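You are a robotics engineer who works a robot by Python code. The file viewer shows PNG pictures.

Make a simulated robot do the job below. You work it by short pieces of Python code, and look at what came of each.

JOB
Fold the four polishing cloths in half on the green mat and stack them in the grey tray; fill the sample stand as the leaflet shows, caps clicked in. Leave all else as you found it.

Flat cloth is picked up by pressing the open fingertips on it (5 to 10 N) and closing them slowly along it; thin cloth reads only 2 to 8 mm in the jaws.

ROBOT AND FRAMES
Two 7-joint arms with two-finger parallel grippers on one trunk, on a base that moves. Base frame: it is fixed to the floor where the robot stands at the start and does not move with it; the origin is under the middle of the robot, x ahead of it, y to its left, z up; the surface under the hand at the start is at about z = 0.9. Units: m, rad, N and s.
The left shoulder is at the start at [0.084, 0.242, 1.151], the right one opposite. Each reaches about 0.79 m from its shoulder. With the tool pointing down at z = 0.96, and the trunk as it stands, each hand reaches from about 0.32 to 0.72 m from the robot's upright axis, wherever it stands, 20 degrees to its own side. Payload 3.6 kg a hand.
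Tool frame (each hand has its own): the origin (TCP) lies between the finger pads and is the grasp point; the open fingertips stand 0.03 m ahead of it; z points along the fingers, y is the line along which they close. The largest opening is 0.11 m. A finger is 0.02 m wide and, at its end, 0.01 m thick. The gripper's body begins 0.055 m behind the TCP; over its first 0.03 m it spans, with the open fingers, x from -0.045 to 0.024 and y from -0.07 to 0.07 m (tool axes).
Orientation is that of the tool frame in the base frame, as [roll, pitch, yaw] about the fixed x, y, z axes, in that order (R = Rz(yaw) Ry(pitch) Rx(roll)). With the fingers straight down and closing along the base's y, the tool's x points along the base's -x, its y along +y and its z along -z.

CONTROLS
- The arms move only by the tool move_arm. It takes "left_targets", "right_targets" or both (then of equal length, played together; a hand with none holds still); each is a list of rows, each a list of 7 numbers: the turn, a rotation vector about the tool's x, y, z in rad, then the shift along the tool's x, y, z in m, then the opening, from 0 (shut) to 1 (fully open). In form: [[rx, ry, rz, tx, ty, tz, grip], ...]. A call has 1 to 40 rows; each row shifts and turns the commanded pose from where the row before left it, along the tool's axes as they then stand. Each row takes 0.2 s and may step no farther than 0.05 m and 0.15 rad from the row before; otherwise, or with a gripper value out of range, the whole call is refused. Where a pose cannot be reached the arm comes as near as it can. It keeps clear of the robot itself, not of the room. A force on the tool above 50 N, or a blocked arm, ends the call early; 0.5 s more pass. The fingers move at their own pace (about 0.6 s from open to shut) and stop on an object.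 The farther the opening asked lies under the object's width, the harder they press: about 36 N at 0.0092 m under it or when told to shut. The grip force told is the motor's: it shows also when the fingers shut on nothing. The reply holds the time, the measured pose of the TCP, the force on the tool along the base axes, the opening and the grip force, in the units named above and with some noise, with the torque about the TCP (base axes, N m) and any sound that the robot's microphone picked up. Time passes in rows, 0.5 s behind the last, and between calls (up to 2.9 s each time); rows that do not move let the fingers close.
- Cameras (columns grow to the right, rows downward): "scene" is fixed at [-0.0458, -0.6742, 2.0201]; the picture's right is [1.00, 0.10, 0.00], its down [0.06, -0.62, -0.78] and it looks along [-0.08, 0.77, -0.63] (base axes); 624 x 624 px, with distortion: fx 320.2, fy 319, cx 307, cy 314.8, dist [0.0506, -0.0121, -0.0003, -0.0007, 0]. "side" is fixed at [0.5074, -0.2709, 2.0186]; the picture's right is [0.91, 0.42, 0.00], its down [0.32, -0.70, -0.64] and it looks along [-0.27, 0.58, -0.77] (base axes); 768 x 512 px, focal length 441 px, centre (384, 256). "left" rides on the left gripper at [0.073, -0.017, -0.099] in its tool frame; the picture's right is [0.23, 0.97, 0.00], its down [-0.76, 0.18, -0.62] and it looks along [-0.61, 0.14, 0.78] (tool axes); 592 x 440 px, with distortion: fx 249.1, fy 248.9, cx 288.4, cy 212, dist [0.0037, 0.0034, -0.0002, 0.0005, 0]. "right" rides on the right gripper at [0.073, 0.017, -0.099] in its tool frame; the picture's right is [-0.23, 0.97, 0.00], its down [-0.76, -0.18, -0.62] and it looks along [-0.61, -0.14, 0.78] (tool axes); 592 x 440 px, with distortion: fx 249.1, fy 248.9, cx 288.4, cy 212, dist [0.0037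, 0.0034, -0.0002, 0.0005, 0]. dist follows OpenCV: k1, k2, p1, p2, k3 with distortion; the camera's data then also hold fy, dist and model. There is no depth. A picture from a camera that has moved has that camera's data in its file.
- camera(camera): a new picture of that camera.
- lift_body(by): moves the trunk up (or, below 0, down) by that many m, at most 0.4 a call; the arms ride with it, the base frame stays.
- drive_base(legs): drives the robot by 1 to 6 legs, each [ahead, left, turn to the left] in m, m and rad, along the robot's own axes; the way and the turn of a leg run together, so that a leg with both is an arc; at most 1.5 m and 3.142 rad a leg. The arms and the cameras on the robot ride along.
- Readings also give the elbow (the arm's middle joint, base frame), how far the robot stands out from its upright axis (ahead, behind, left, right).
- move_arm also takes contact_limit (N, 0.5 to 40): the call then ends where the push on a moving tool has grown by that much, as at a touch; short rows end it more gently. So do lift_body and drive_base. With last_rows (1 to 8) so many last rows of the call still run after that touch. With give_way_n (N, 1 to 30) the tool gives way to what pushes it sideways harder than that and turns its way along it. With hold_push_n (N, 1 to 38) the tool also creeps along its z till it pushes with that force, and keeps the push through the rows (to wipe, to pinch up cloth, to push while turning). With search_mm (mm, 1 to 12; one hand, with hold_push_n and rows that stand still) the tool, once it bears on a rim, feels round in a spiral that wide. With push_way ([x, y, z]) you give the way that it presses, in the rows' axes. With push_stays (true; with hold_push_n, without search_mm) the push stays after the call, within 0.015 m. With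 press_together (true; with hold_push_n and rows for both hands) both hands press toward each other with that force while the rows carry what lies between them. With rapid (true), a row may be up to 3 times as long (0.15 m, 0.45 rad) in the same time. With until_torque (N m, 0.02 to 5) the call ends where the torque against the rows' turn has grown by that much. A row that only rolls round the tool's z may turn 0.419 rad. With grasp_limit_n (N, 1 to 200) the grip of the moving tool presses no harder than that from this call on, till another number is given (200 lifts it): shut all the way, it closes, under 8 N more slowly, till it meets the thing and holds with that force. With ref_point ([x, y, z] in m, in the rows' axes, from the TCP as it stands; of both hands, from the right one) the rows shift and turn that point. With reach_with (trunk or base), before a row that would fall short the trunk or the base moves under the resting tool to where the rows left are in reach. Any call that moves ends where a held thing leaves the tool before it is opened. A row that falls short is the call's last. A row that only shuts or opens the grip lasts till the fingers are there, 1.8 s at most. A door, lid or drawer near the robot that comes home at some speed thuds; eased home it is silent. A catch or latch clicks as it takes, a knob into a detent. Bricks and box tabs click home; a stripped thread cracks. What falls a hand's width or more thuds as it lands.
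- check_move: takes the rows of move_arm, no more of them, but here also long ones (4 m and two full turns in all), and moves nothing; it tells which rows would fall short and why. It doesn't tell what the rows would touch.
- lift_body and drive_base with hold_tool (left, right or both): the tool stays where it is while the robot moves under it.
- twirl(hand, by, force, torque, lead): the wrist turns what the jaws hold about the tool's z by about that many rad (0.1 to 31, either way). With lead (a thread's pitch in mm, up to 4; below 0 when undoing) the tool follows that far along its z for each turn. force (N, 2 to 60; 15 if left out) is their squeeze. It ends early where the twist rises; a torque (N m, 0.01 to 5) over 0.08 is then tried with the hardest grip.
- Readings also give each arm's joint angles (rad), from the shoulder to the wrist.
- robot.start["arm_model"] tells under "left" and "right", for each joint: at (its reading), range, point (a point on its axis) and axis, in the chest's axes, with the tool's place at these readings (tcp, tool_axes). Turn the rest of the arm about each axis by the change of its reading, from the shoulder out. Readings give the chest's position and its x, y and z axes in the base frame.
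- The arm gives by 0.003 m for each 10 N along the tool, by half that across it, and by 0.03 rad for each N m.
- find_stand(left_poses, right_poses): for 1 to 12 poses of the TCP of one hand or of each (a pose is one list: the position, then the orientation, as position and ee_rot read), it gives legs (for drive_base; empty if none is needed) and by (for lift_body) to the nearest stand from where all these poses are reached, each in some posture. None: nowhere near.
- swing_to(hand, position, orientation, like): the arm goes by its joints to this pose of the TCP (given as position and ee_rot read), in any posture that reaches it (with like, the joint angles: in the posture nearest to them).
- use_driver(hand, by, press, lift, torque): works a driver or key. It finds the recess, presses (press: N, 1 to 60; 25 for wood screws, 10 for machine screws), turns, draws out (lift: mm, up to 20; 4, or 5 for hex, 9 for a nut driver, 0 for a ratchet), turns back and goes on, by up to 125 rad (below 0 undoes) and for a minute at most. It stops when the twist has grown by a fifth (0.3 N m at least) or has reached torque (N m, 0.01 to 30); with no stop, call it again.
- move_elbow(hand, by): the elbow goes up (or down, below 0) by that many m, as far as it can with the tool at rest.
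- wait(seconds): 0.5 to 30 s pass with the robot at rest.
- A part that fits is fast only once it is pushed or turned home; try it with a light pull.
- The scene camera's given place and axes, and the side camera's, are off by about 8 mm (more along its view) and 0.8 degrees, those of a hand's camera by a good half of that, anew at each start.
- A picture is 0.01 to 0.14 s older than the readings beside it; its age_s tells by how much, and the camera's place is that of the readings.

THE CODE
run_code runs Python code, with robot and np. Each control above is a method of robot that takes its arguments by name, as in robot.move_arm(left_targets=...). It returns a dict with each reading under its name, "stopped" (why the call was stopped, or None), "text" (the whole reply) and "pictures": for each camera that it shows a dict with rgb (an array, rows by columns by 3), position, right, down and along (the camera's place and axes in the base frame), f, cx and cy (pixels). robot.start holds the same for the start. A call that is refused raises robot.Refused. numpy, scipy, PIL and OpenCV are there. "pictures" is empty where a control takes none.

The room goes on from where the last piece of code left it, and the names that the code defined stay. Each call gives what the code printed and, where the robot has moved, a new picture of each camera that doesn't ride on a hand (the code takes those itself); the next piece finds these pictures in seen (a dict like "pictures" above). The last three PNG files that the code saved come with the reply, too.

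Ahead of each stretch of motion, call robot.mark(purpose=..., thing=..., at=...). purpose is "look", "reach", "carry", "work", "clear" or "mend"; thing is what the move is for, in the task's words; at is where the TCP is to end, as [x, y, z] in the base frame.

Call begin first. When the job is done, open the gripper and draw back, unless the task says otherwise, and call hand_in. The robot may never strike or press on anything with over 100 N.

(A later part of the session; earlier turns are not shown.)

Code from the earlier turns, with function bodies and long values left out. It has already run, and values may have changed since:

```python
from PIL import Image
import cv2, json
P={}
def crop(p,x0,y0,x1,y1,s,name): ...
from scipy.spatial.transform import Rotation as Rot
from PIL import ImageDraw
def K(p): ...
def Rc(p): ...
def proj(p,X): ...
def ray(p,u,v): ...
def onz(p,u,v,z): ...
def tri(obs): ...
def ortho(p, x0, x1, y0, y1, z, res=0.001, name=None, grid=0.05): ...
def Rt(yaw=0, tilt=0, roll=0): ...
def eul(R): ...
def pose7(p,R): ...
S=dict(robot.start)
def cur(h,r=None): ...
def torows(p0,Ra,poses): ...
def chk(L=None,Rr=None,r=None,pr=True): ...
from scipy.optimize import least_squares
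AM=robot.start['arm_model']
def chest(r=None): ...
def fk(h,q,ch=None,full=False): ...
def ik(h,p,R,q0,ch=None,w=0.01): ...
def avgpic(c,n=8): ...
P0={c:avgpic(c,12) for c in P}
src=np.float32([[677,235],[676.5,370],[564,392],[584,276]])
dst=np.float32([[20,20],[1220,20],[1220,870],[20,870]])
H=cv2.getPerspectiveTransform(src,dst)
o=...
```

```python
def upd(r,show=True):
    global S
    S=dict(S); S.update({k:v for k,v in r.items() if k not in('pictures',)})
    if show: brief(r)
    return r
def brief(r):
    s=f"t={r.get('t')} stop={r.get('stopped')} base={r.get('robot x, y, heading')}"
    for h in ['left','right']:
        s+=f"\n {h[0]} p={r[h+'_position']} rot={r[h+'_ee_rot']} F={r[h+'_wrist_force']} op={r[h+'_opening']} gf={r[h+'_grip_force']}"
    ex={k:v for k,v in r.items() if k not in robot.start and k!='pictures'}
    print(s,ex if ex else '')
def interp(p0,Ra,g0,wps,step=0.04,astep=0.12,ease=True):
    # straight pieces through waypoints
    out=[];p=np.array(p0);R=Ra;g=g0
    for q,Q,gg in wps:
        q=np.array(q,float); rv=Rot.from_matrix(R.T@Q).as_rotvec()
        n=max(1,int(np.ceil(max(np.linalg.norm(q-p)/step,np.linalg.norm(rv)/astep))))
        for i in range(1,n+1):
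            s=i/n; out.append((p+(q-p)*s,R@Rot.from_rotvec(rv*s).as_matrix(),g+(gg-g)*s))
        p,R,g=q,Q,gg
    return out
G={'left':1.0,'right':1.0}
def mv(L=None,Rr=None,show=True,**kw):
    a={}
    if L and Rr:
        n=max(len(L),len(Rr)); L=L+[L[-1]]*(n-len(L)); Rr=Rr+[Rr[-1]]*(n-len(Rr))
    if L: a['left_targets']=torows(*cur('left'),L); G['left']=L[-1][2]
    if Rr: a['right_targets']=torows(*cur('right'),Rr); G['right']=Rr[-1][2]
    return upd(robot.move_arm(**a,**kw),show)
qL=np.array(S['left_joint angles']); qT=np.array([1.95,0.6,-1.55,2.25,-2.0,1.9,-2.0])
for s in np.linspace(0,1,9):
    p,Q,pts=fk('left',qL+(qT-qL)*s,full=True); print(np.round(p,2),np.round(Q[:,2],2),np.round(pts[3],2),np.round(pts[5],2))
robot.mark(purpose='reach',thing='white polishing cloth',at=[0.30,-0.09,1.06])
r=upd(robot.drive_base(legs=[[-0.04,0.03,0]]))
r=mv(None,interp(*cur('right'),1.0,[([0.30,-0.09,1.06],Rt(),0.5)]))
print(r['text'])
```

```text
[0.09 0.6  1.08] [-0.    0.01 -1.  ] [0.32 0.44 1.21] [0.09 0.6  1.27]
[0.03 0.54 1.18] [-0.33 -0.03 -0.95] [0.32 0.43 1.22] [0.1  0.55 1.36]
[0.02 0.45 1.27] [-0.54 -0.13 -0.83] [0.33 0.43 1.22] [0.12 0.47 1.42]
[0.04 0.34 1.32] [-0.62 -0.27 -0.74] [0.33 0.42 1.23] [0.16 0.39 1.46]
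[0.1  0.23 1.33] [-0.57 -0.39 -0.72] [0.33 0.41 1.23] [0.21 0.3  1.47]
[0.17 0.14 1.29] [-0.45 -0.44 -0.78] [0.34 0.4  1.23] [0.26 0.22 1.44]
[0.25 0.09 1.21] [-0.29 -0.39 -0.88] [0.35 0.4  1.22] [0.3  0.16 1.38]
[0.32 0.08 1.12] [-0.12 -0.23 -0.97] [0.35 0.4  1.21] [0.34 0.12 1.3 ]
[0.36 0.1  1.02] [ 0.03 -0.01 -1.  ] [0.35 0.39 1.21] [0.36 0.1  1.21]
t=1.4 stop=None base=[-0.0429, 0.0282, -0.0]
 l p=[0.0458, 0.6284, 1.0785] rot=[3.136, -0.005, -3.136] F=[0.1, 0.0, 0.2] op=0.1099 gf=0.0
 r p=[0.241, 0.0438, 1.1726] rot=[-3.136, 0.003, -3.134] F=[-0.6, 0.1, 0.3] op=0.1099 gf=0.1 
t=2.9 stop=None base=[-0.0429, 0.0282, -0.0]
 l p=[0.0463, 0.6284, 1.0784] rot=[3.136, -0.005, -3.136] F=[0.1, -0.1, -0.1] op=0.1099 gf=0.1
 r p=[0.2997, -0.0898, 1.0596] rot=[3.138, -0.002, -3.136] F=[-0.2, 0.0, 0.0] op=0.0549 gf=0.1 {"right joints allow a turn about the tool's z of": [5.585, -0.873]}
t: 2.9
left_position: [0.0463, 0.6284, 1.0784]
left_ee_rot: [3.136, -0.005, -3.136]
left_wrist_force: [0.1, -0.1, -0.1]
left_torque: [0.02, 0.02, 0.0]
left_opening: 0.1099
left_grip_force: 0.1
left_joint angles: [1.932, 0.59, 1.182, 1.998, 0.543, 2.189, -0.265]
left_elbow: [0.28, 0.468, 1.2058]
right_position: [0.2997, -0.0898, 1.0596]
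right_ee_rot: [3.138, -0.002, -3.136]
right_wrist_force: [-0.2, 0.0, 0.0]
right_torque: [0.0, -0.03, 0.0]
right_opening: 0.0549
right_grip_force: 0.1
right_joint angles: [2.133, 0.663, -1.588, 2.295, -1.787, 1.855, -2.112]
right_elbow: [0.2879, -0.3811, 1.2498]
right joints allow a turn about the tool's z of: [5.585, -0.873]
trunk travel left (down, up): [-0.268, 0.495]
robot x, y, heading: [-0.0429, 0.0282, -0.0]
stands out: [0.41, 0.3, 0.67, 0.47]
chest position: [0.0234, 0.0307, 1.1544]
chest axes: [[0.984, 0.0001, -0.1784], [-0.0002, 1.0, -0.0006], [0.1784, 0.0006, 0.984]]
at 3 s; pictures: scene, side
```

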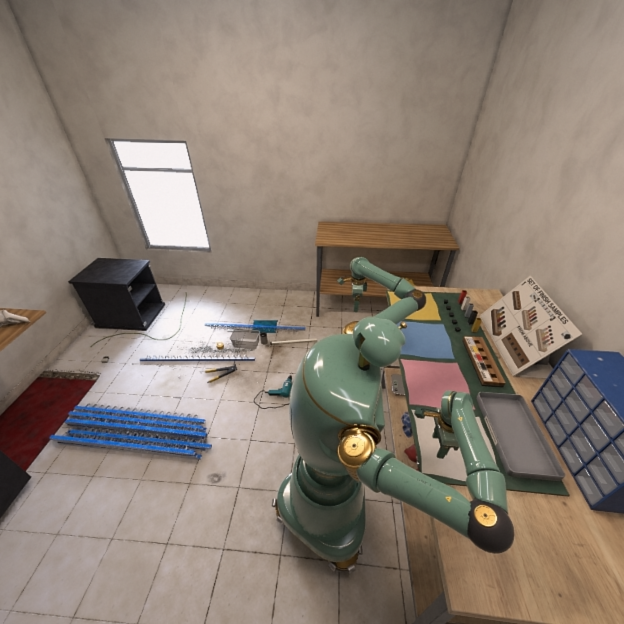

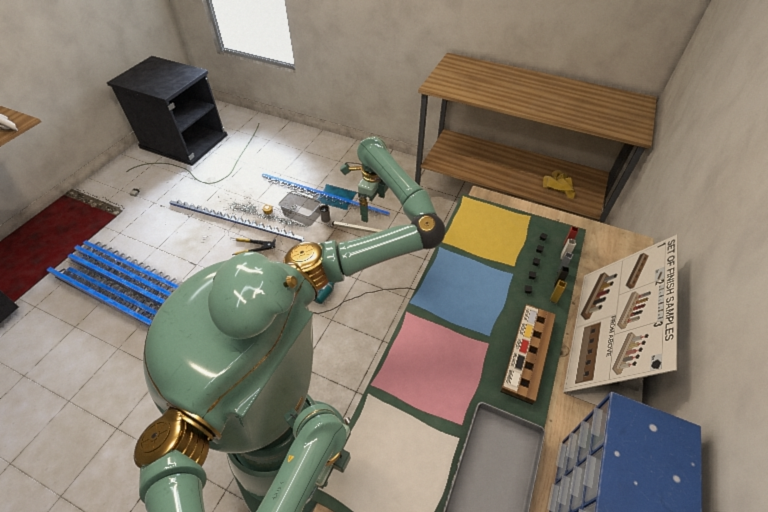

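```python
P1={c:avgpic(c,8) for c in ['scene','side']}
robot.mark(purpose='reach',thing='white polishing cloth',at=[0.30,0.11,1.06])
q,e,pts=ik('left',np.array([0.30,0.11,1.06]),Rt(),np.array(S['right_joint angles'])); print(q,e)
try:
    r=upd(robot.swing_to(hand='left',position=[0.30,0.11,1.06],orientation=list(map(float,eul(Rt()))),like=[float(v) for v in q]))
    print(r['left_joint angles'])
except robot.Refused as e: print('ref',e)
P2={c:avgpic(c,4) for c in ['left','right']}
def both(Pp,name='c.png',s=1.5):
    im=np.hstack([Pp['left']['rgb'][::-1,::-1],Pp['right']['rgb'][::-1,::-1]]); Image.fromarray(im).resize((int(im.shape[1]*s),int(im.shape[0]*s)),Image.LANCZOS).save(name)
both(P2)
```

```text
[ 2.11663431  0.51041733 -1.57075919  2.21882946 -1.78939773  1.84273912
 -2.02482984] 8.734534302249519e-07
t=8.7 stop=None base=[-0.0429, 0.0282, -0.0]
 l p=[0.3005, 0.1099, 1.0597] rot=[3.142, -0.003, 3.14] F=[0.1, 0.0, 0.0] op=0.1099 gf=0.1
 r p=[0.3, -0.0911, 1.0596] rot=[3.138, -0.002, -3.138] F=[-0.4, 0.0, -0.2] op=0.0549 gf=0.1 
[2.112, 0.513, -1.573, 2.218, -1.791, 1.841, -2.03]
at 9 s; pictures: scene, side, c.png
```

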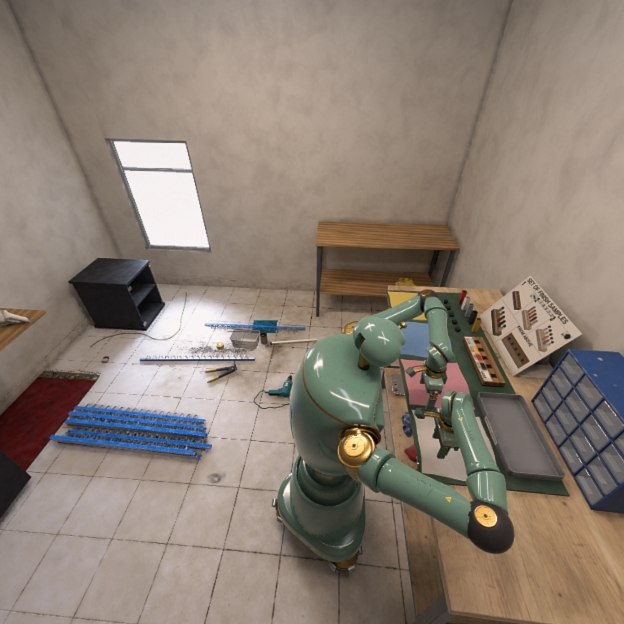

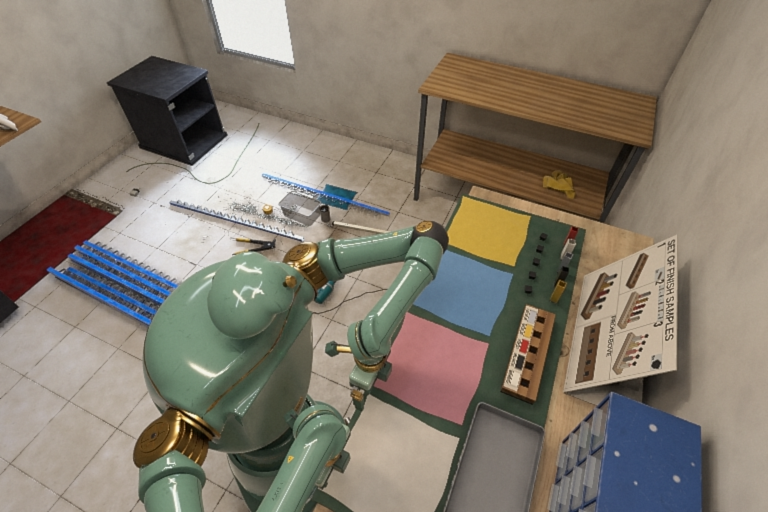

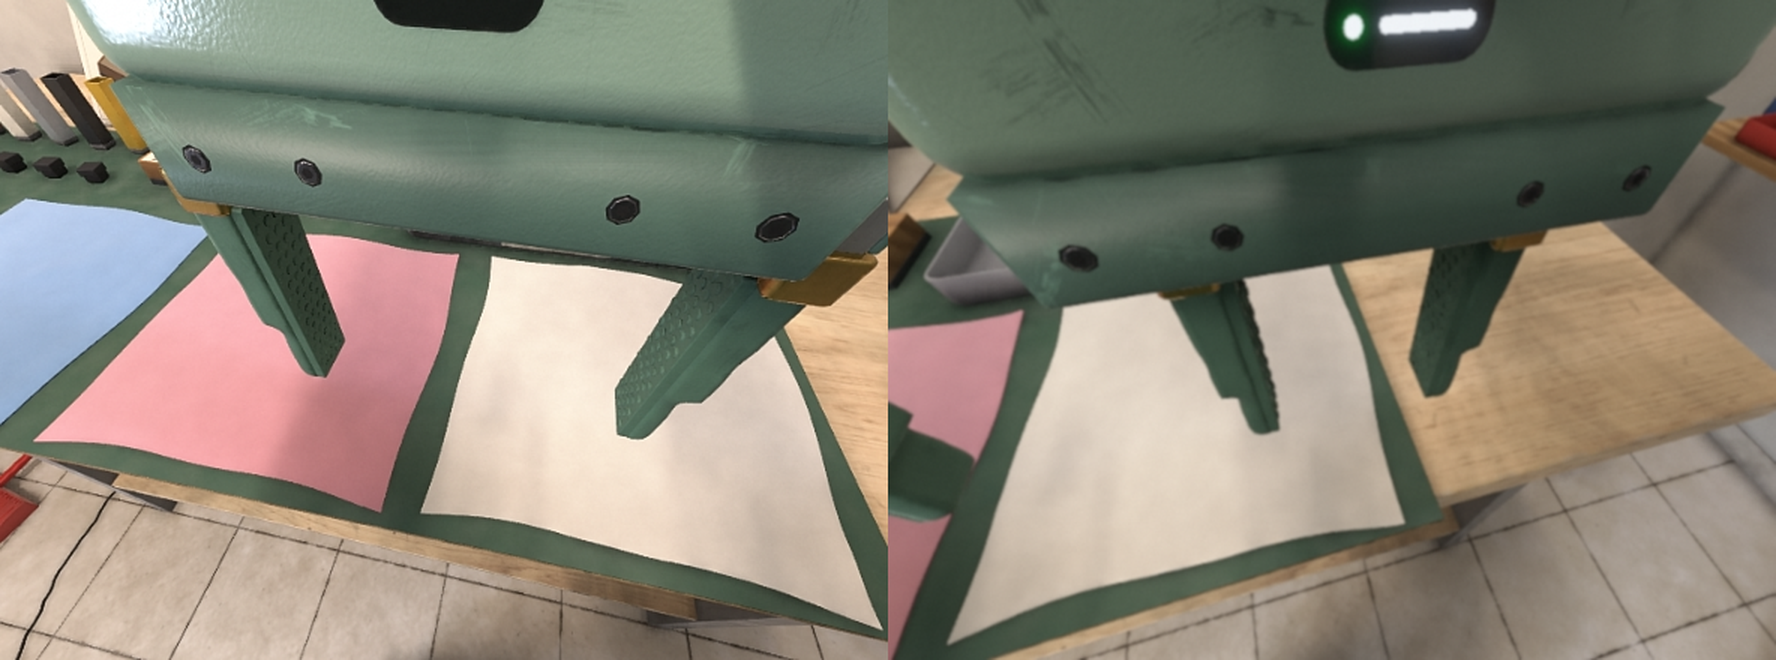

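```python
def unflip(u,v,s=1.5,off=0): return (591-((u-off+.5)/s-.5),439-((v+.5)/s-.5))
def refine(p,uv,w=4):
    g=cv2.cvtColor(p['rgb'],cv2.COLOR_RGB2GRAY).astype(np.float32)
    c=cv2.cornerSubPix(g,np.float32([[uv]]),(w,w),(-1,-1),(3,50,0.01))[0,0]; return tuple(map(float,c))
obs={
 'wNL':[(P2['left'],unflip(421,513)),(P2['right'],unflip(947,644,off=888)),(P0['right'],(966-592,58)),(P1['side'],(368,394))],
 'wNR':[(P2['left'],unflip(882,630)),(P2['right'],unflip(1405,524,off=888)),(P0['right'],(783-592,102))],
 'pFR':[(P2['left'],unflip(458,255)),(P2['right'],unflip(1023,310,off=888)),(P1['side'],(462,425))],
 'pNR':[(P2['left'],unflip(383,513)),(P0['right'],(986-592,46)),(P1['side'],(371,385))],
 'wFL':[(P2['left'],unflip(492,256)),(P0['right'],(967-592,214)),(P1['side'],(459,438))],
}
for k,o in obs.items():
    o2=[(p,*refine(p,uv,3)) for p,uv in o]
    print(k,[np.round(np.array(a[1:])-b[1],1).tolist() for a,b in zip(o2,o)])
    X,res=tri([a for a in o2 if a[0] is not P1['side']]); print('  tri',np.round(X,4),res)
    print('  z=.9',[np.round(onz(*a,0.9)[:2],4).tolist() for a in o2])
a=ortho(P2['left'],0.22,0.62,-0.2,0.45,0.9,0.0007,'a.png'); b=ortho(P2['right'],0.22,0.62,-0.2,0.45,0.9,0.0007,'b.png')
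ortho(P1['scene'],0.2,0.85,-0.25,1.05,0.9,0.001,'c.png');
```

```text
wNL [[0.8, 0.5], [0.3, -0.3], [0.4, -1.1], [0.0, 0.0]]
  tri [0.277  0.1266 0.9073] [array([-0.9, -6.7]), array([-1.9,  7.1]), array([2.1, 0.3])]
  z=.9 [[0.284, 0.1301], [0.2738, 0.132], [0.2774, 0.126], [0.2779, 0.1296]]
wNR [[-0.4, 0.2], [0.3, 0.8], [-1.4, 1.5]]
  tri [ 0.2777 -0.1246  0.9075] [array([-4.3, -9.4]), array([0.7, 5. ]), array([1.5, 0.8])]
  z=.9 [[0.285, -0.1308], [0.2749, -0.1253], [0.2776, -0.1294]]
pFR [[-0.4, 0.8], [0.4, 0.3], [-0.6, -0.5]]
  tri [0.5251 0.1591 0.9117] [array([ 0.3, -2.5]), array([1.1, 2.7])]
  z=.9 [[0.5456, 0.1632], [0.5331, 0.1671], [0.5251, 0.156]]
pNR [[1.8, 0.5], [0.4, 0.7], [-2.5, -2.4]]
  tri [0.2795 0.1594 0.8758] [array([-0.1, -3.8]), array([1. , 2.8])]
  z=.9 [[0.2783, 0.155], [0.2719, 0.1502], [0.2654, 0.1584]]
wFL [[0.4, 0.2], [-0.5, -0.8], [0.2, 0.0]]
  tri [0.5255 0.1229 0.9178] [array([-1.5, -1.4]), array([1.7, 0.6])]
  z=.9 [[0.5504, 0.128], [0.5392, 0.1244], [0.5305, 0.1225]]
at 9 s; pictures: a.png, b.png, c.png
```

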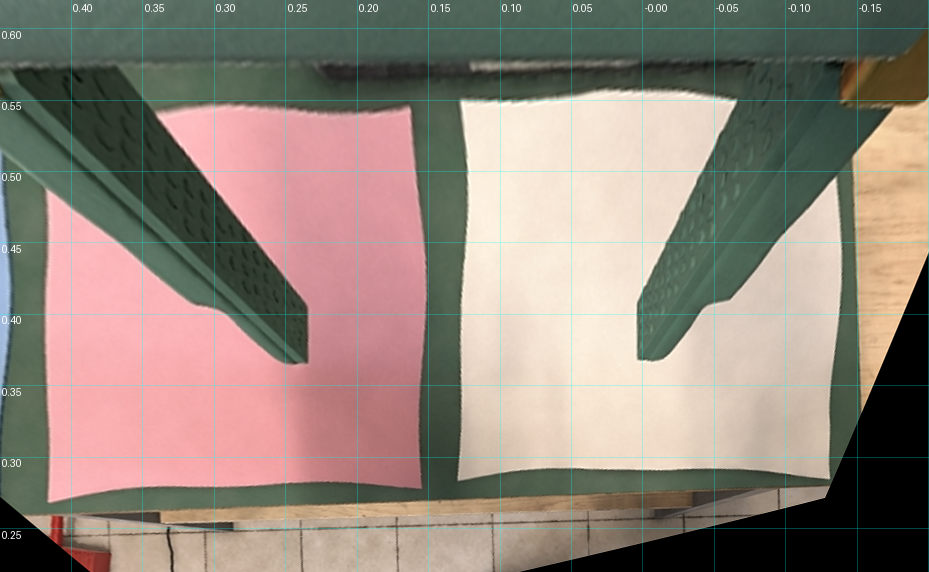

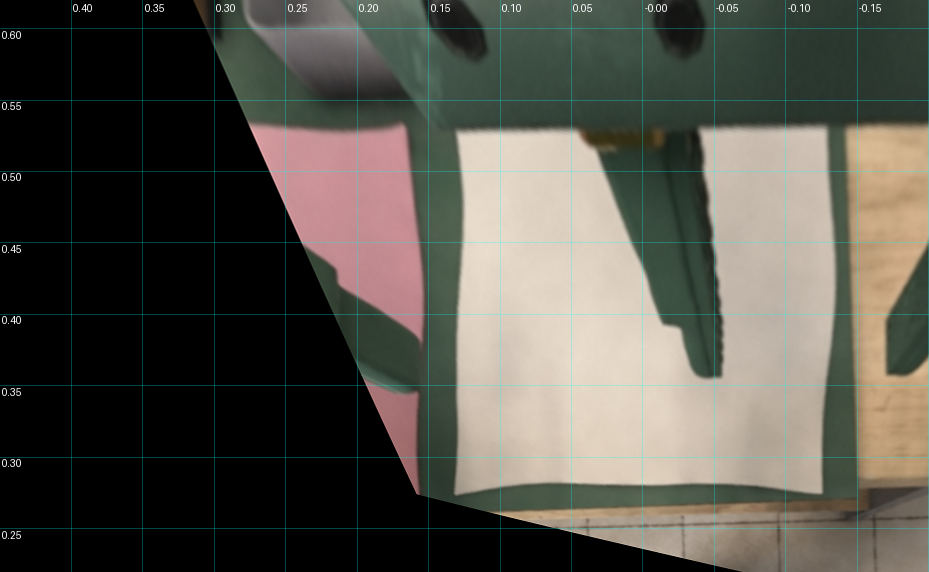

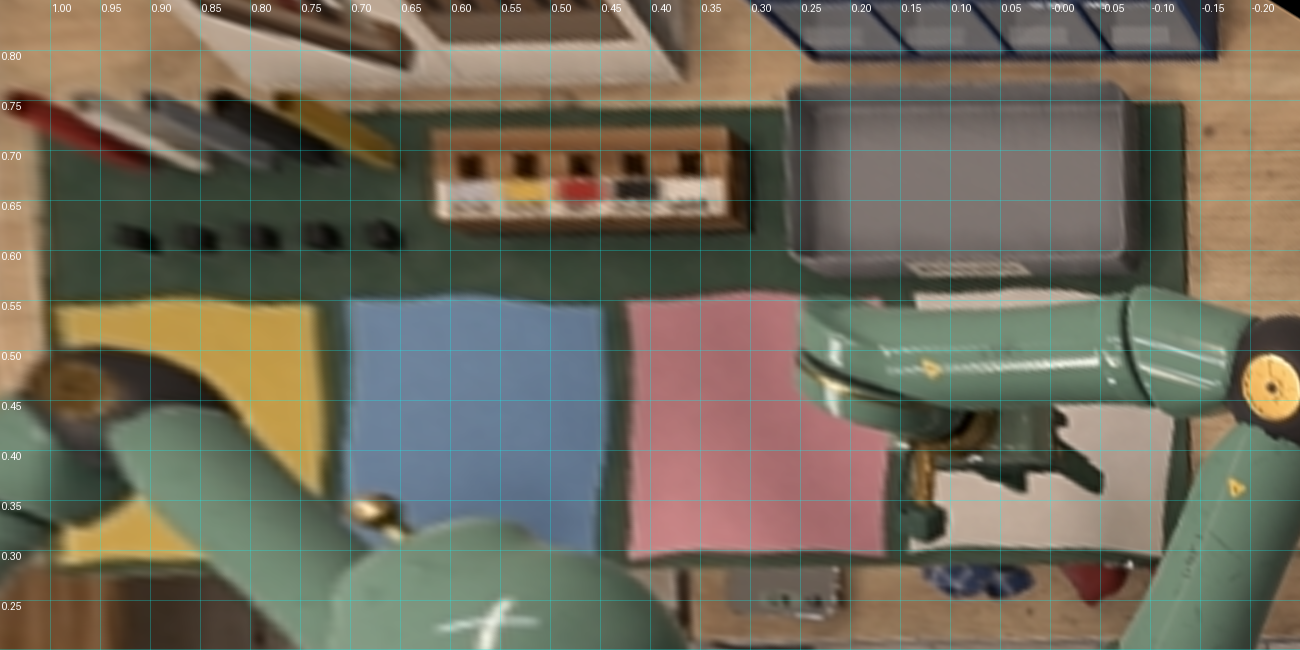

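```python
LOG=[]
def snap(h,n=3,tag=None):
    p=avgpic(h,n); p['tp'],p['tR']=cur(h); p['op']=S[h+'_opening']; p['h']=h; p['tag']=tag; LOG.append(p); return p
for h in ['left','right']:
    p=P0[h]; p['tp'],p['tR']=cur(h,robot.start); p['op']=0.1099; p['h']=h; p['tag']='start'; LOG.append(p)
    p=P2[h]; p['tp'],p['tR']=cur(h); p['op']=S[h+'_opening']; p['h']=h; p['tag']='hover1'; LOG.append(p)
for p in LOG:
    print(p['h'],np.round(p['tR'].T@(p['position']-p['tp']),4),np.round(Rc(p)@p['tR'],3).tolist())
def over(p,pts,box,s,name=None,col=(255,0,0),gam=1.0):
    x0,y0,x1,y1=box
    a=p['rgb']
    if gam!=1: a=(255*(a/255.)**gam).astype(np.uint8)
    im=Image.fromarray(a).crop(box).resize((int((x1-x0)*s),int((y1-y0)*s)),Image.BICUBIC); D=ImageDraw.Draw(im)
    for u,v in pts:
        U=(u-x0+.5)*s;V=(v-y0+.5)*s; D.line([(U-4,V),(U+4,V)],fill=col);D.line([(U,V-4),(U,V+4)],fill=col)
    for u in range((x0//10+1)*10,x1,10):
        D.line([((u-x0+.5)*s,0),((u-x0+.5)*s,5)],fill=(255,255,0)); 
        if u%20==0: D.text(((u-x0+.5)*s+2,5),str(u),fill=(255,255,0))
    for v in range((y0//10+1)*10,y1,10):
        D.line([(0,(v-y0+.5)*s),(5,(v-y0+.5)*s)],fill=(255,255,0)); 
        if v%20==0: D.text((6,(v-y0+.5)*s-4),str(v),fill=(255,255,0))
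    if name: im.save(name)
    return im
def tips(p):
    o=p['op']/2
    X=[[x,s*(o+d),z] for s in(-1,1) for x in(-.01,.01) for d,z in((0,.03),(.01,.03),(0,0))]
    return proj(p,p['tp']+np.array(X)@p['tR'].T)
over(P2['left'],tips(P2['left']),(110,130,450,320),5,'a.png',gam=.7)
over(P2['right'],tips(P2['right']),(150,130,420,300),5,'b.png',gam=.7)
over(P0['right'],tips(P0['right']),(110,120,450,310),5,'c.png',gam=.7);
```

```text
left [ 0.0738 -0.0165 -0.099 ] [[0.229, 0.973, -0.001], [-0.761, 0.179, -0.623], [-0.607, 0.143, 0.782]]
left [ 0.0735 -0.0164 -0.0989] [[0.228, 0.974, -0.001], [-0.761, 0.178, -0.624], [-0.607, 0.143, 0.782]]
right [ 0.0728  0.017  -0.0988] [[-0.226, 0.974, -0.001], [-0.761, -0.177, -0.624], [-0.608, -0.141, 0.782]]
right [ 0.0725  0.0167 -0.099 ] [[-0.225, 0.974, -0.001], [-0.761, -0.177, -0.624], [-0.608, -0.139, 0.782]]
at 9 s; pictures: a.png, b.png, c.png
```

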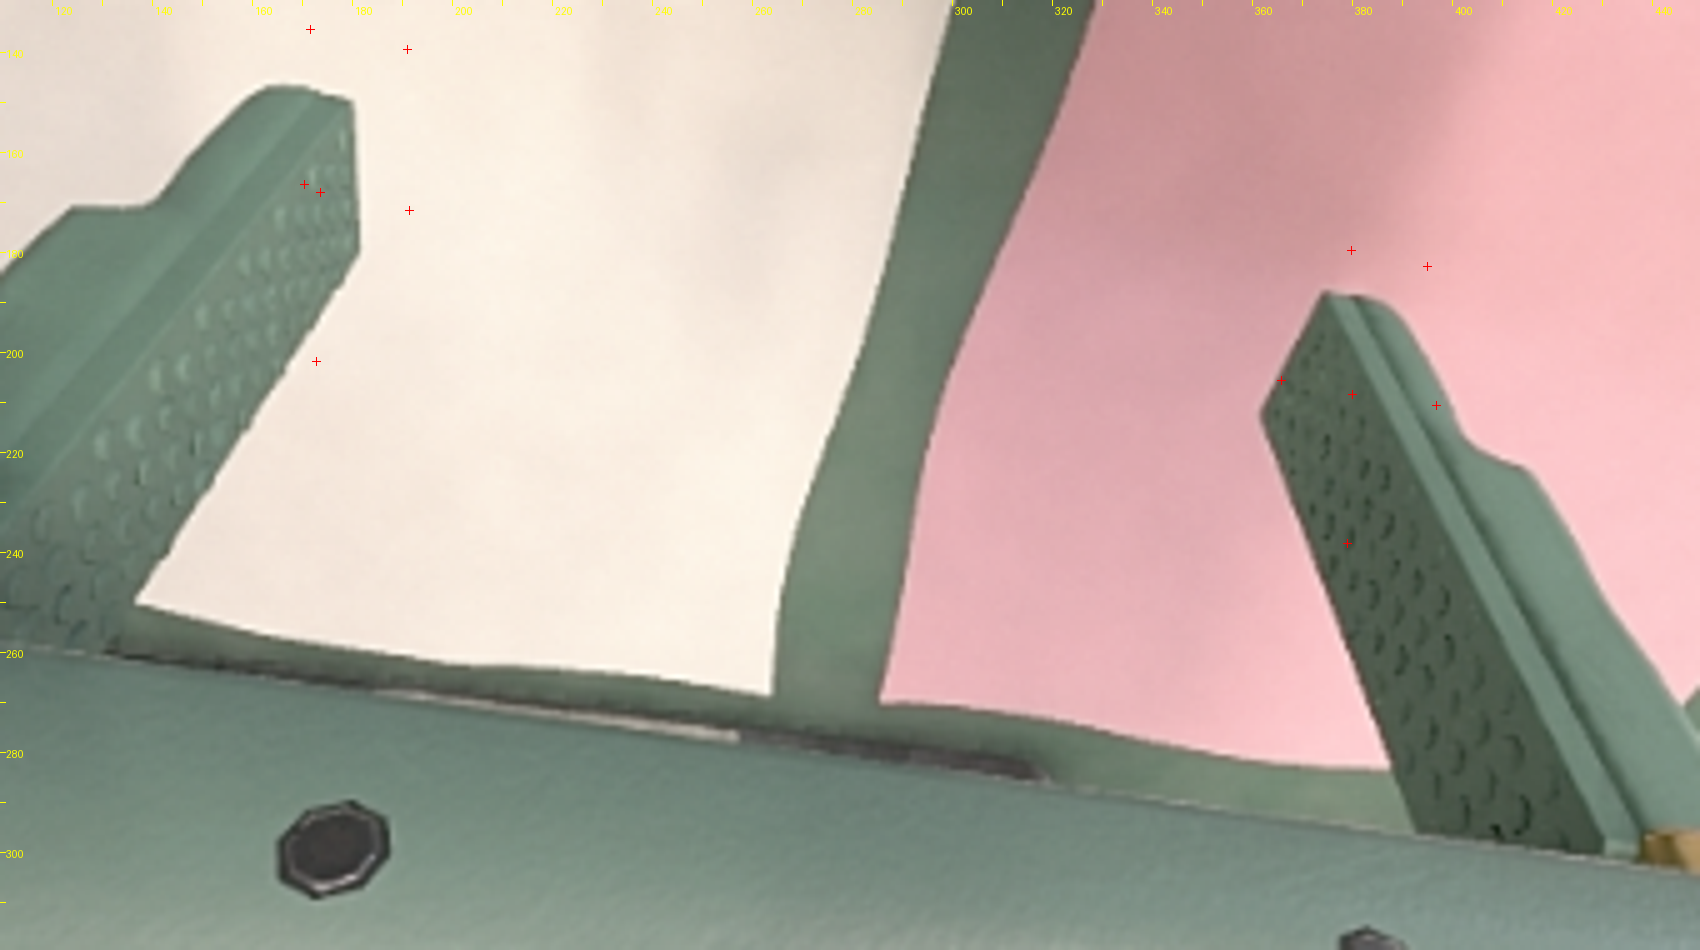

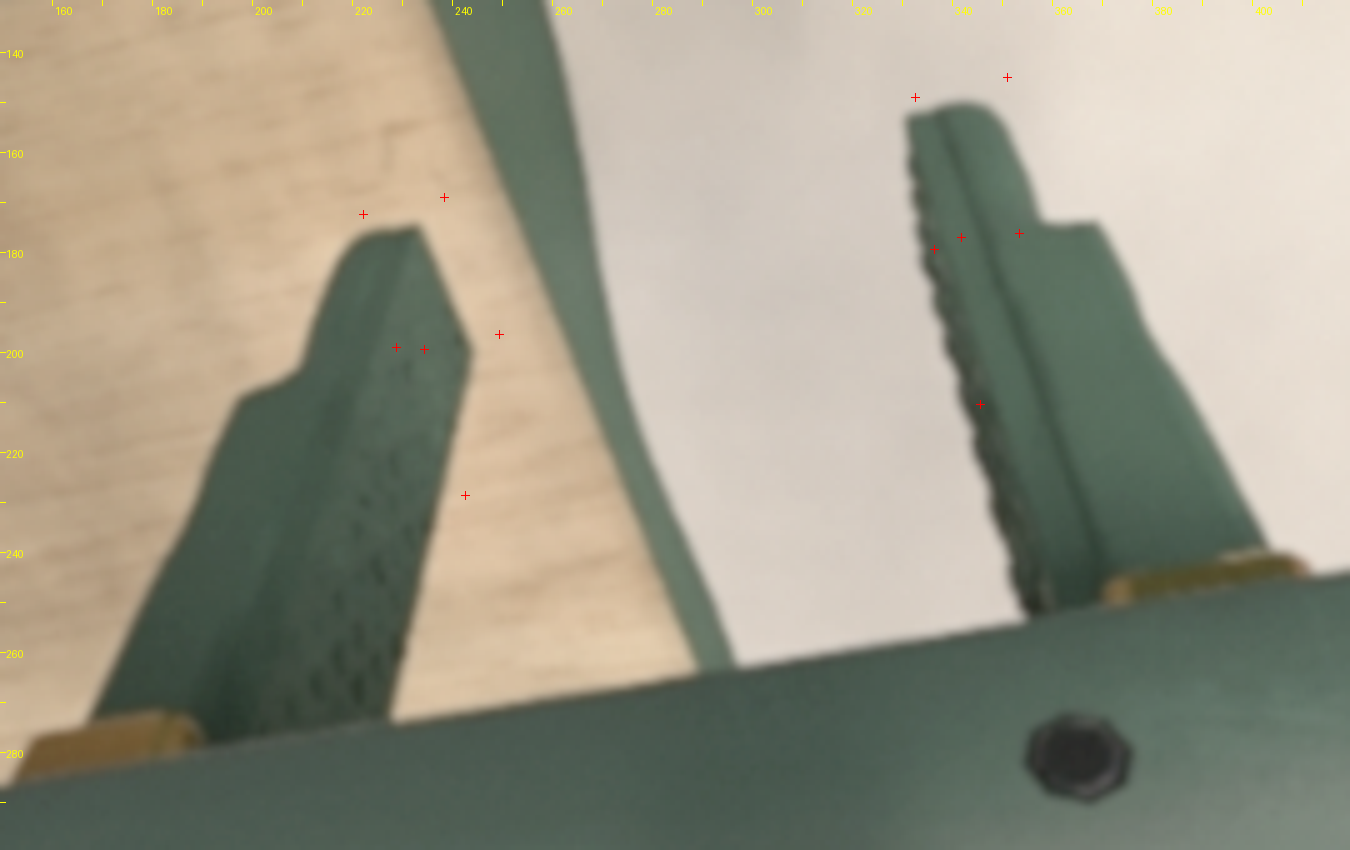

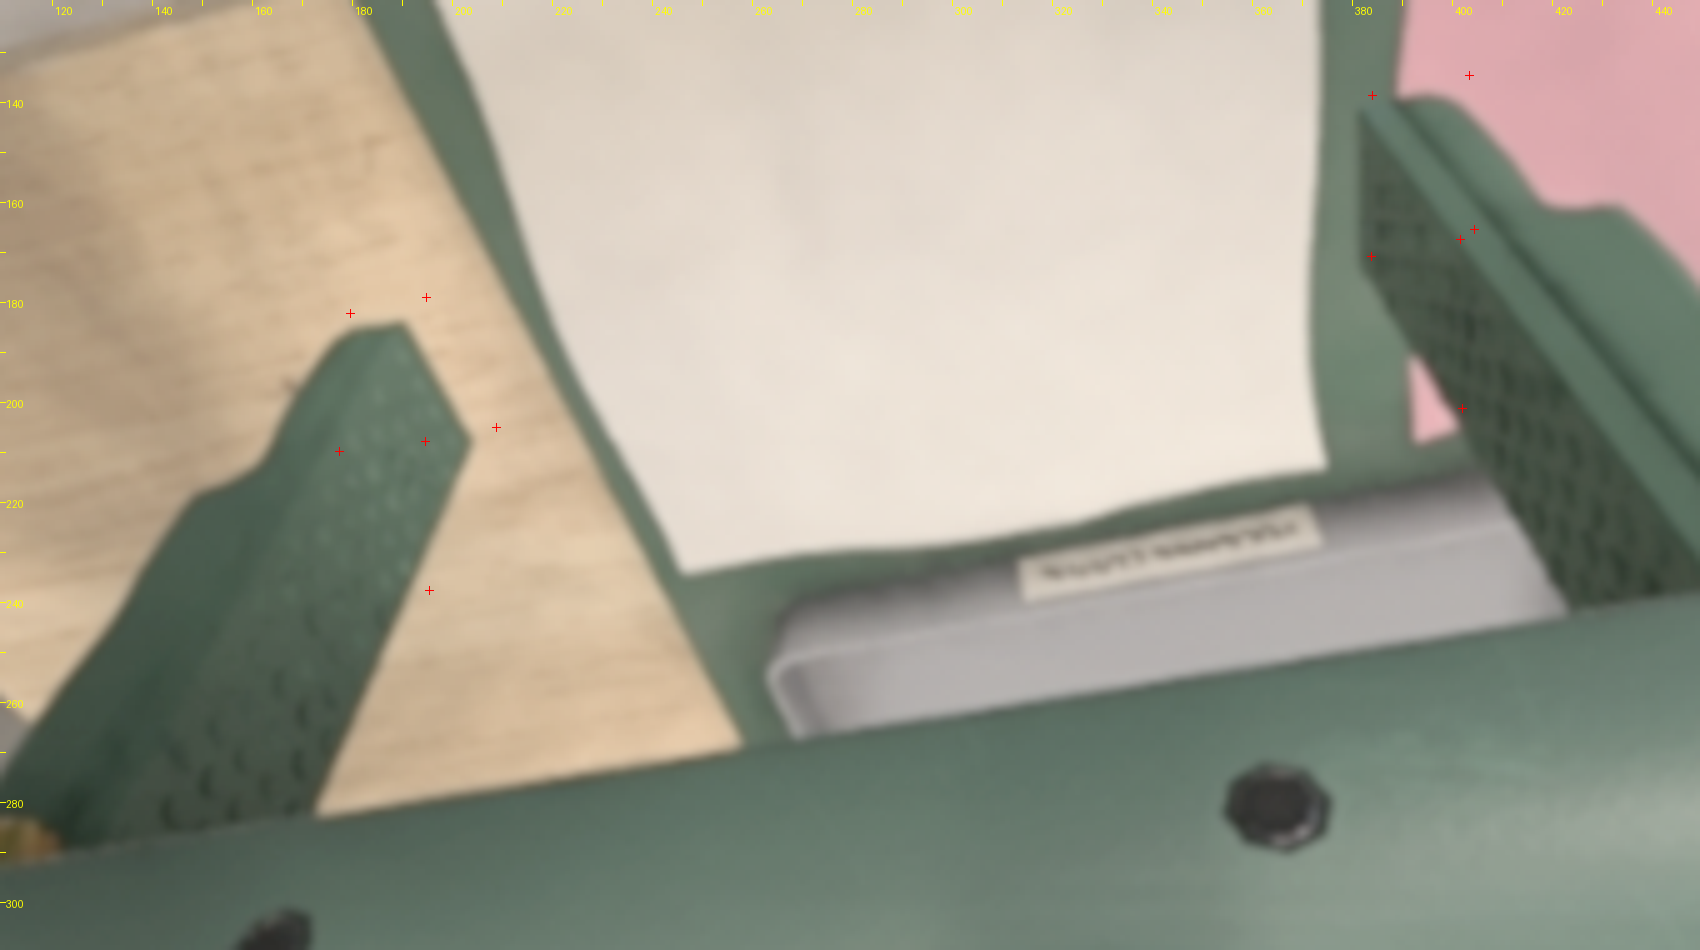

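```python
for i in range(3):
    r=robot.camera(camera='left'); p=r['pictures']['left']; print(p['position'],p['along'],list(r.keys()))
P0['left']['q']=robot.start['left_joint angles'];P0['right']['q']=robot.start['right_joint angles']
P2['left']['q']=S['left_joint angles'];P2['right']['q']=S['right_joint angles']
P0['left']['ch']=P0['right']['ch']=chest(robot.start);P2['left']['ch']=P2['right']['ch']=chest()
def blob(p,u,v,rad=16):
    g=p['rgb'].astype(float); y0,x0=int(v-rad),int(u-rad); sub=g[y0:y0+2*rad+1,x0:x0+2*rad+1]
    m=(sub[...,1]-sub[...,0])  # greenness
    th=0.5*np.median(np.r_[m[0],m[-1],m[:,0],m[:,-1]])
    mk=(cv2.GaussianBlur(m,(0,0),.8)<th).astype(np.uint8); n,lab,st,cen=cv2.connectedComponentsWithStats(mk)
    k=1+np.argmin(np.linalg.norm(cen[1:]-rad,axis=1)+1000*(st[1:,4]<50)); return cen[k]+[x0,y0],st[k,4]
SC={'left':[blob(P2['left'],*a,rad=19) for a in[(75,288),(176,299),(386,325),(460,333)]],'right':[blob(P2['right'],*a,rad=19) for a in[(93,321),(163,310),(365,281),(464,267)]]}
print(SC)
over(P2['left'],[s[0] for s in SC['left']],(0,0,592,440),2.6,'a.png');over(P2['right'],[s[0] for s in SC['right']],(0,0,592,440),2.6,'b.png');over(P0['left'],[],(0,0,592,440),2.6,'c.png');
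```

```text
[0.2273 0.0937 1.1588] [ 0.605   0.1421 -0.7835] ['stopped', 'text', 'taken', 'pictures']
[0.2273 0.0937 1.1588] [ 0.605   0.1421 -0.7835] ['stopped', 'text', 'taken', 'pictures']
[0.2273 0.0937 1.1588] [ 0.605   0.1421 -0.7835] ['stopped', 'text', 'taken', 'pictures']
{'left': [(array([ 73.43  , 287.7175]), np.int32(400)), (array([176.05014749, 299.66666667]), np.int32(339)), (array([385.89      , 332.50833333]), np.int32(600)), (array([460.26760563, 333.87793427]), np.int32(213))], 'right': [(array([ 92.2183908 , 320.41954023]), np.int32(174)), (array([163.1010101 , 309.93939394]), np.int32(198)), (array([365.26258993, 281.1618705 ]), np.int32(278)), (array([464.40462428, 267.56358382]), np.int32(346))]}
at 9 s; pictures: a.png, b.png, c.png
```

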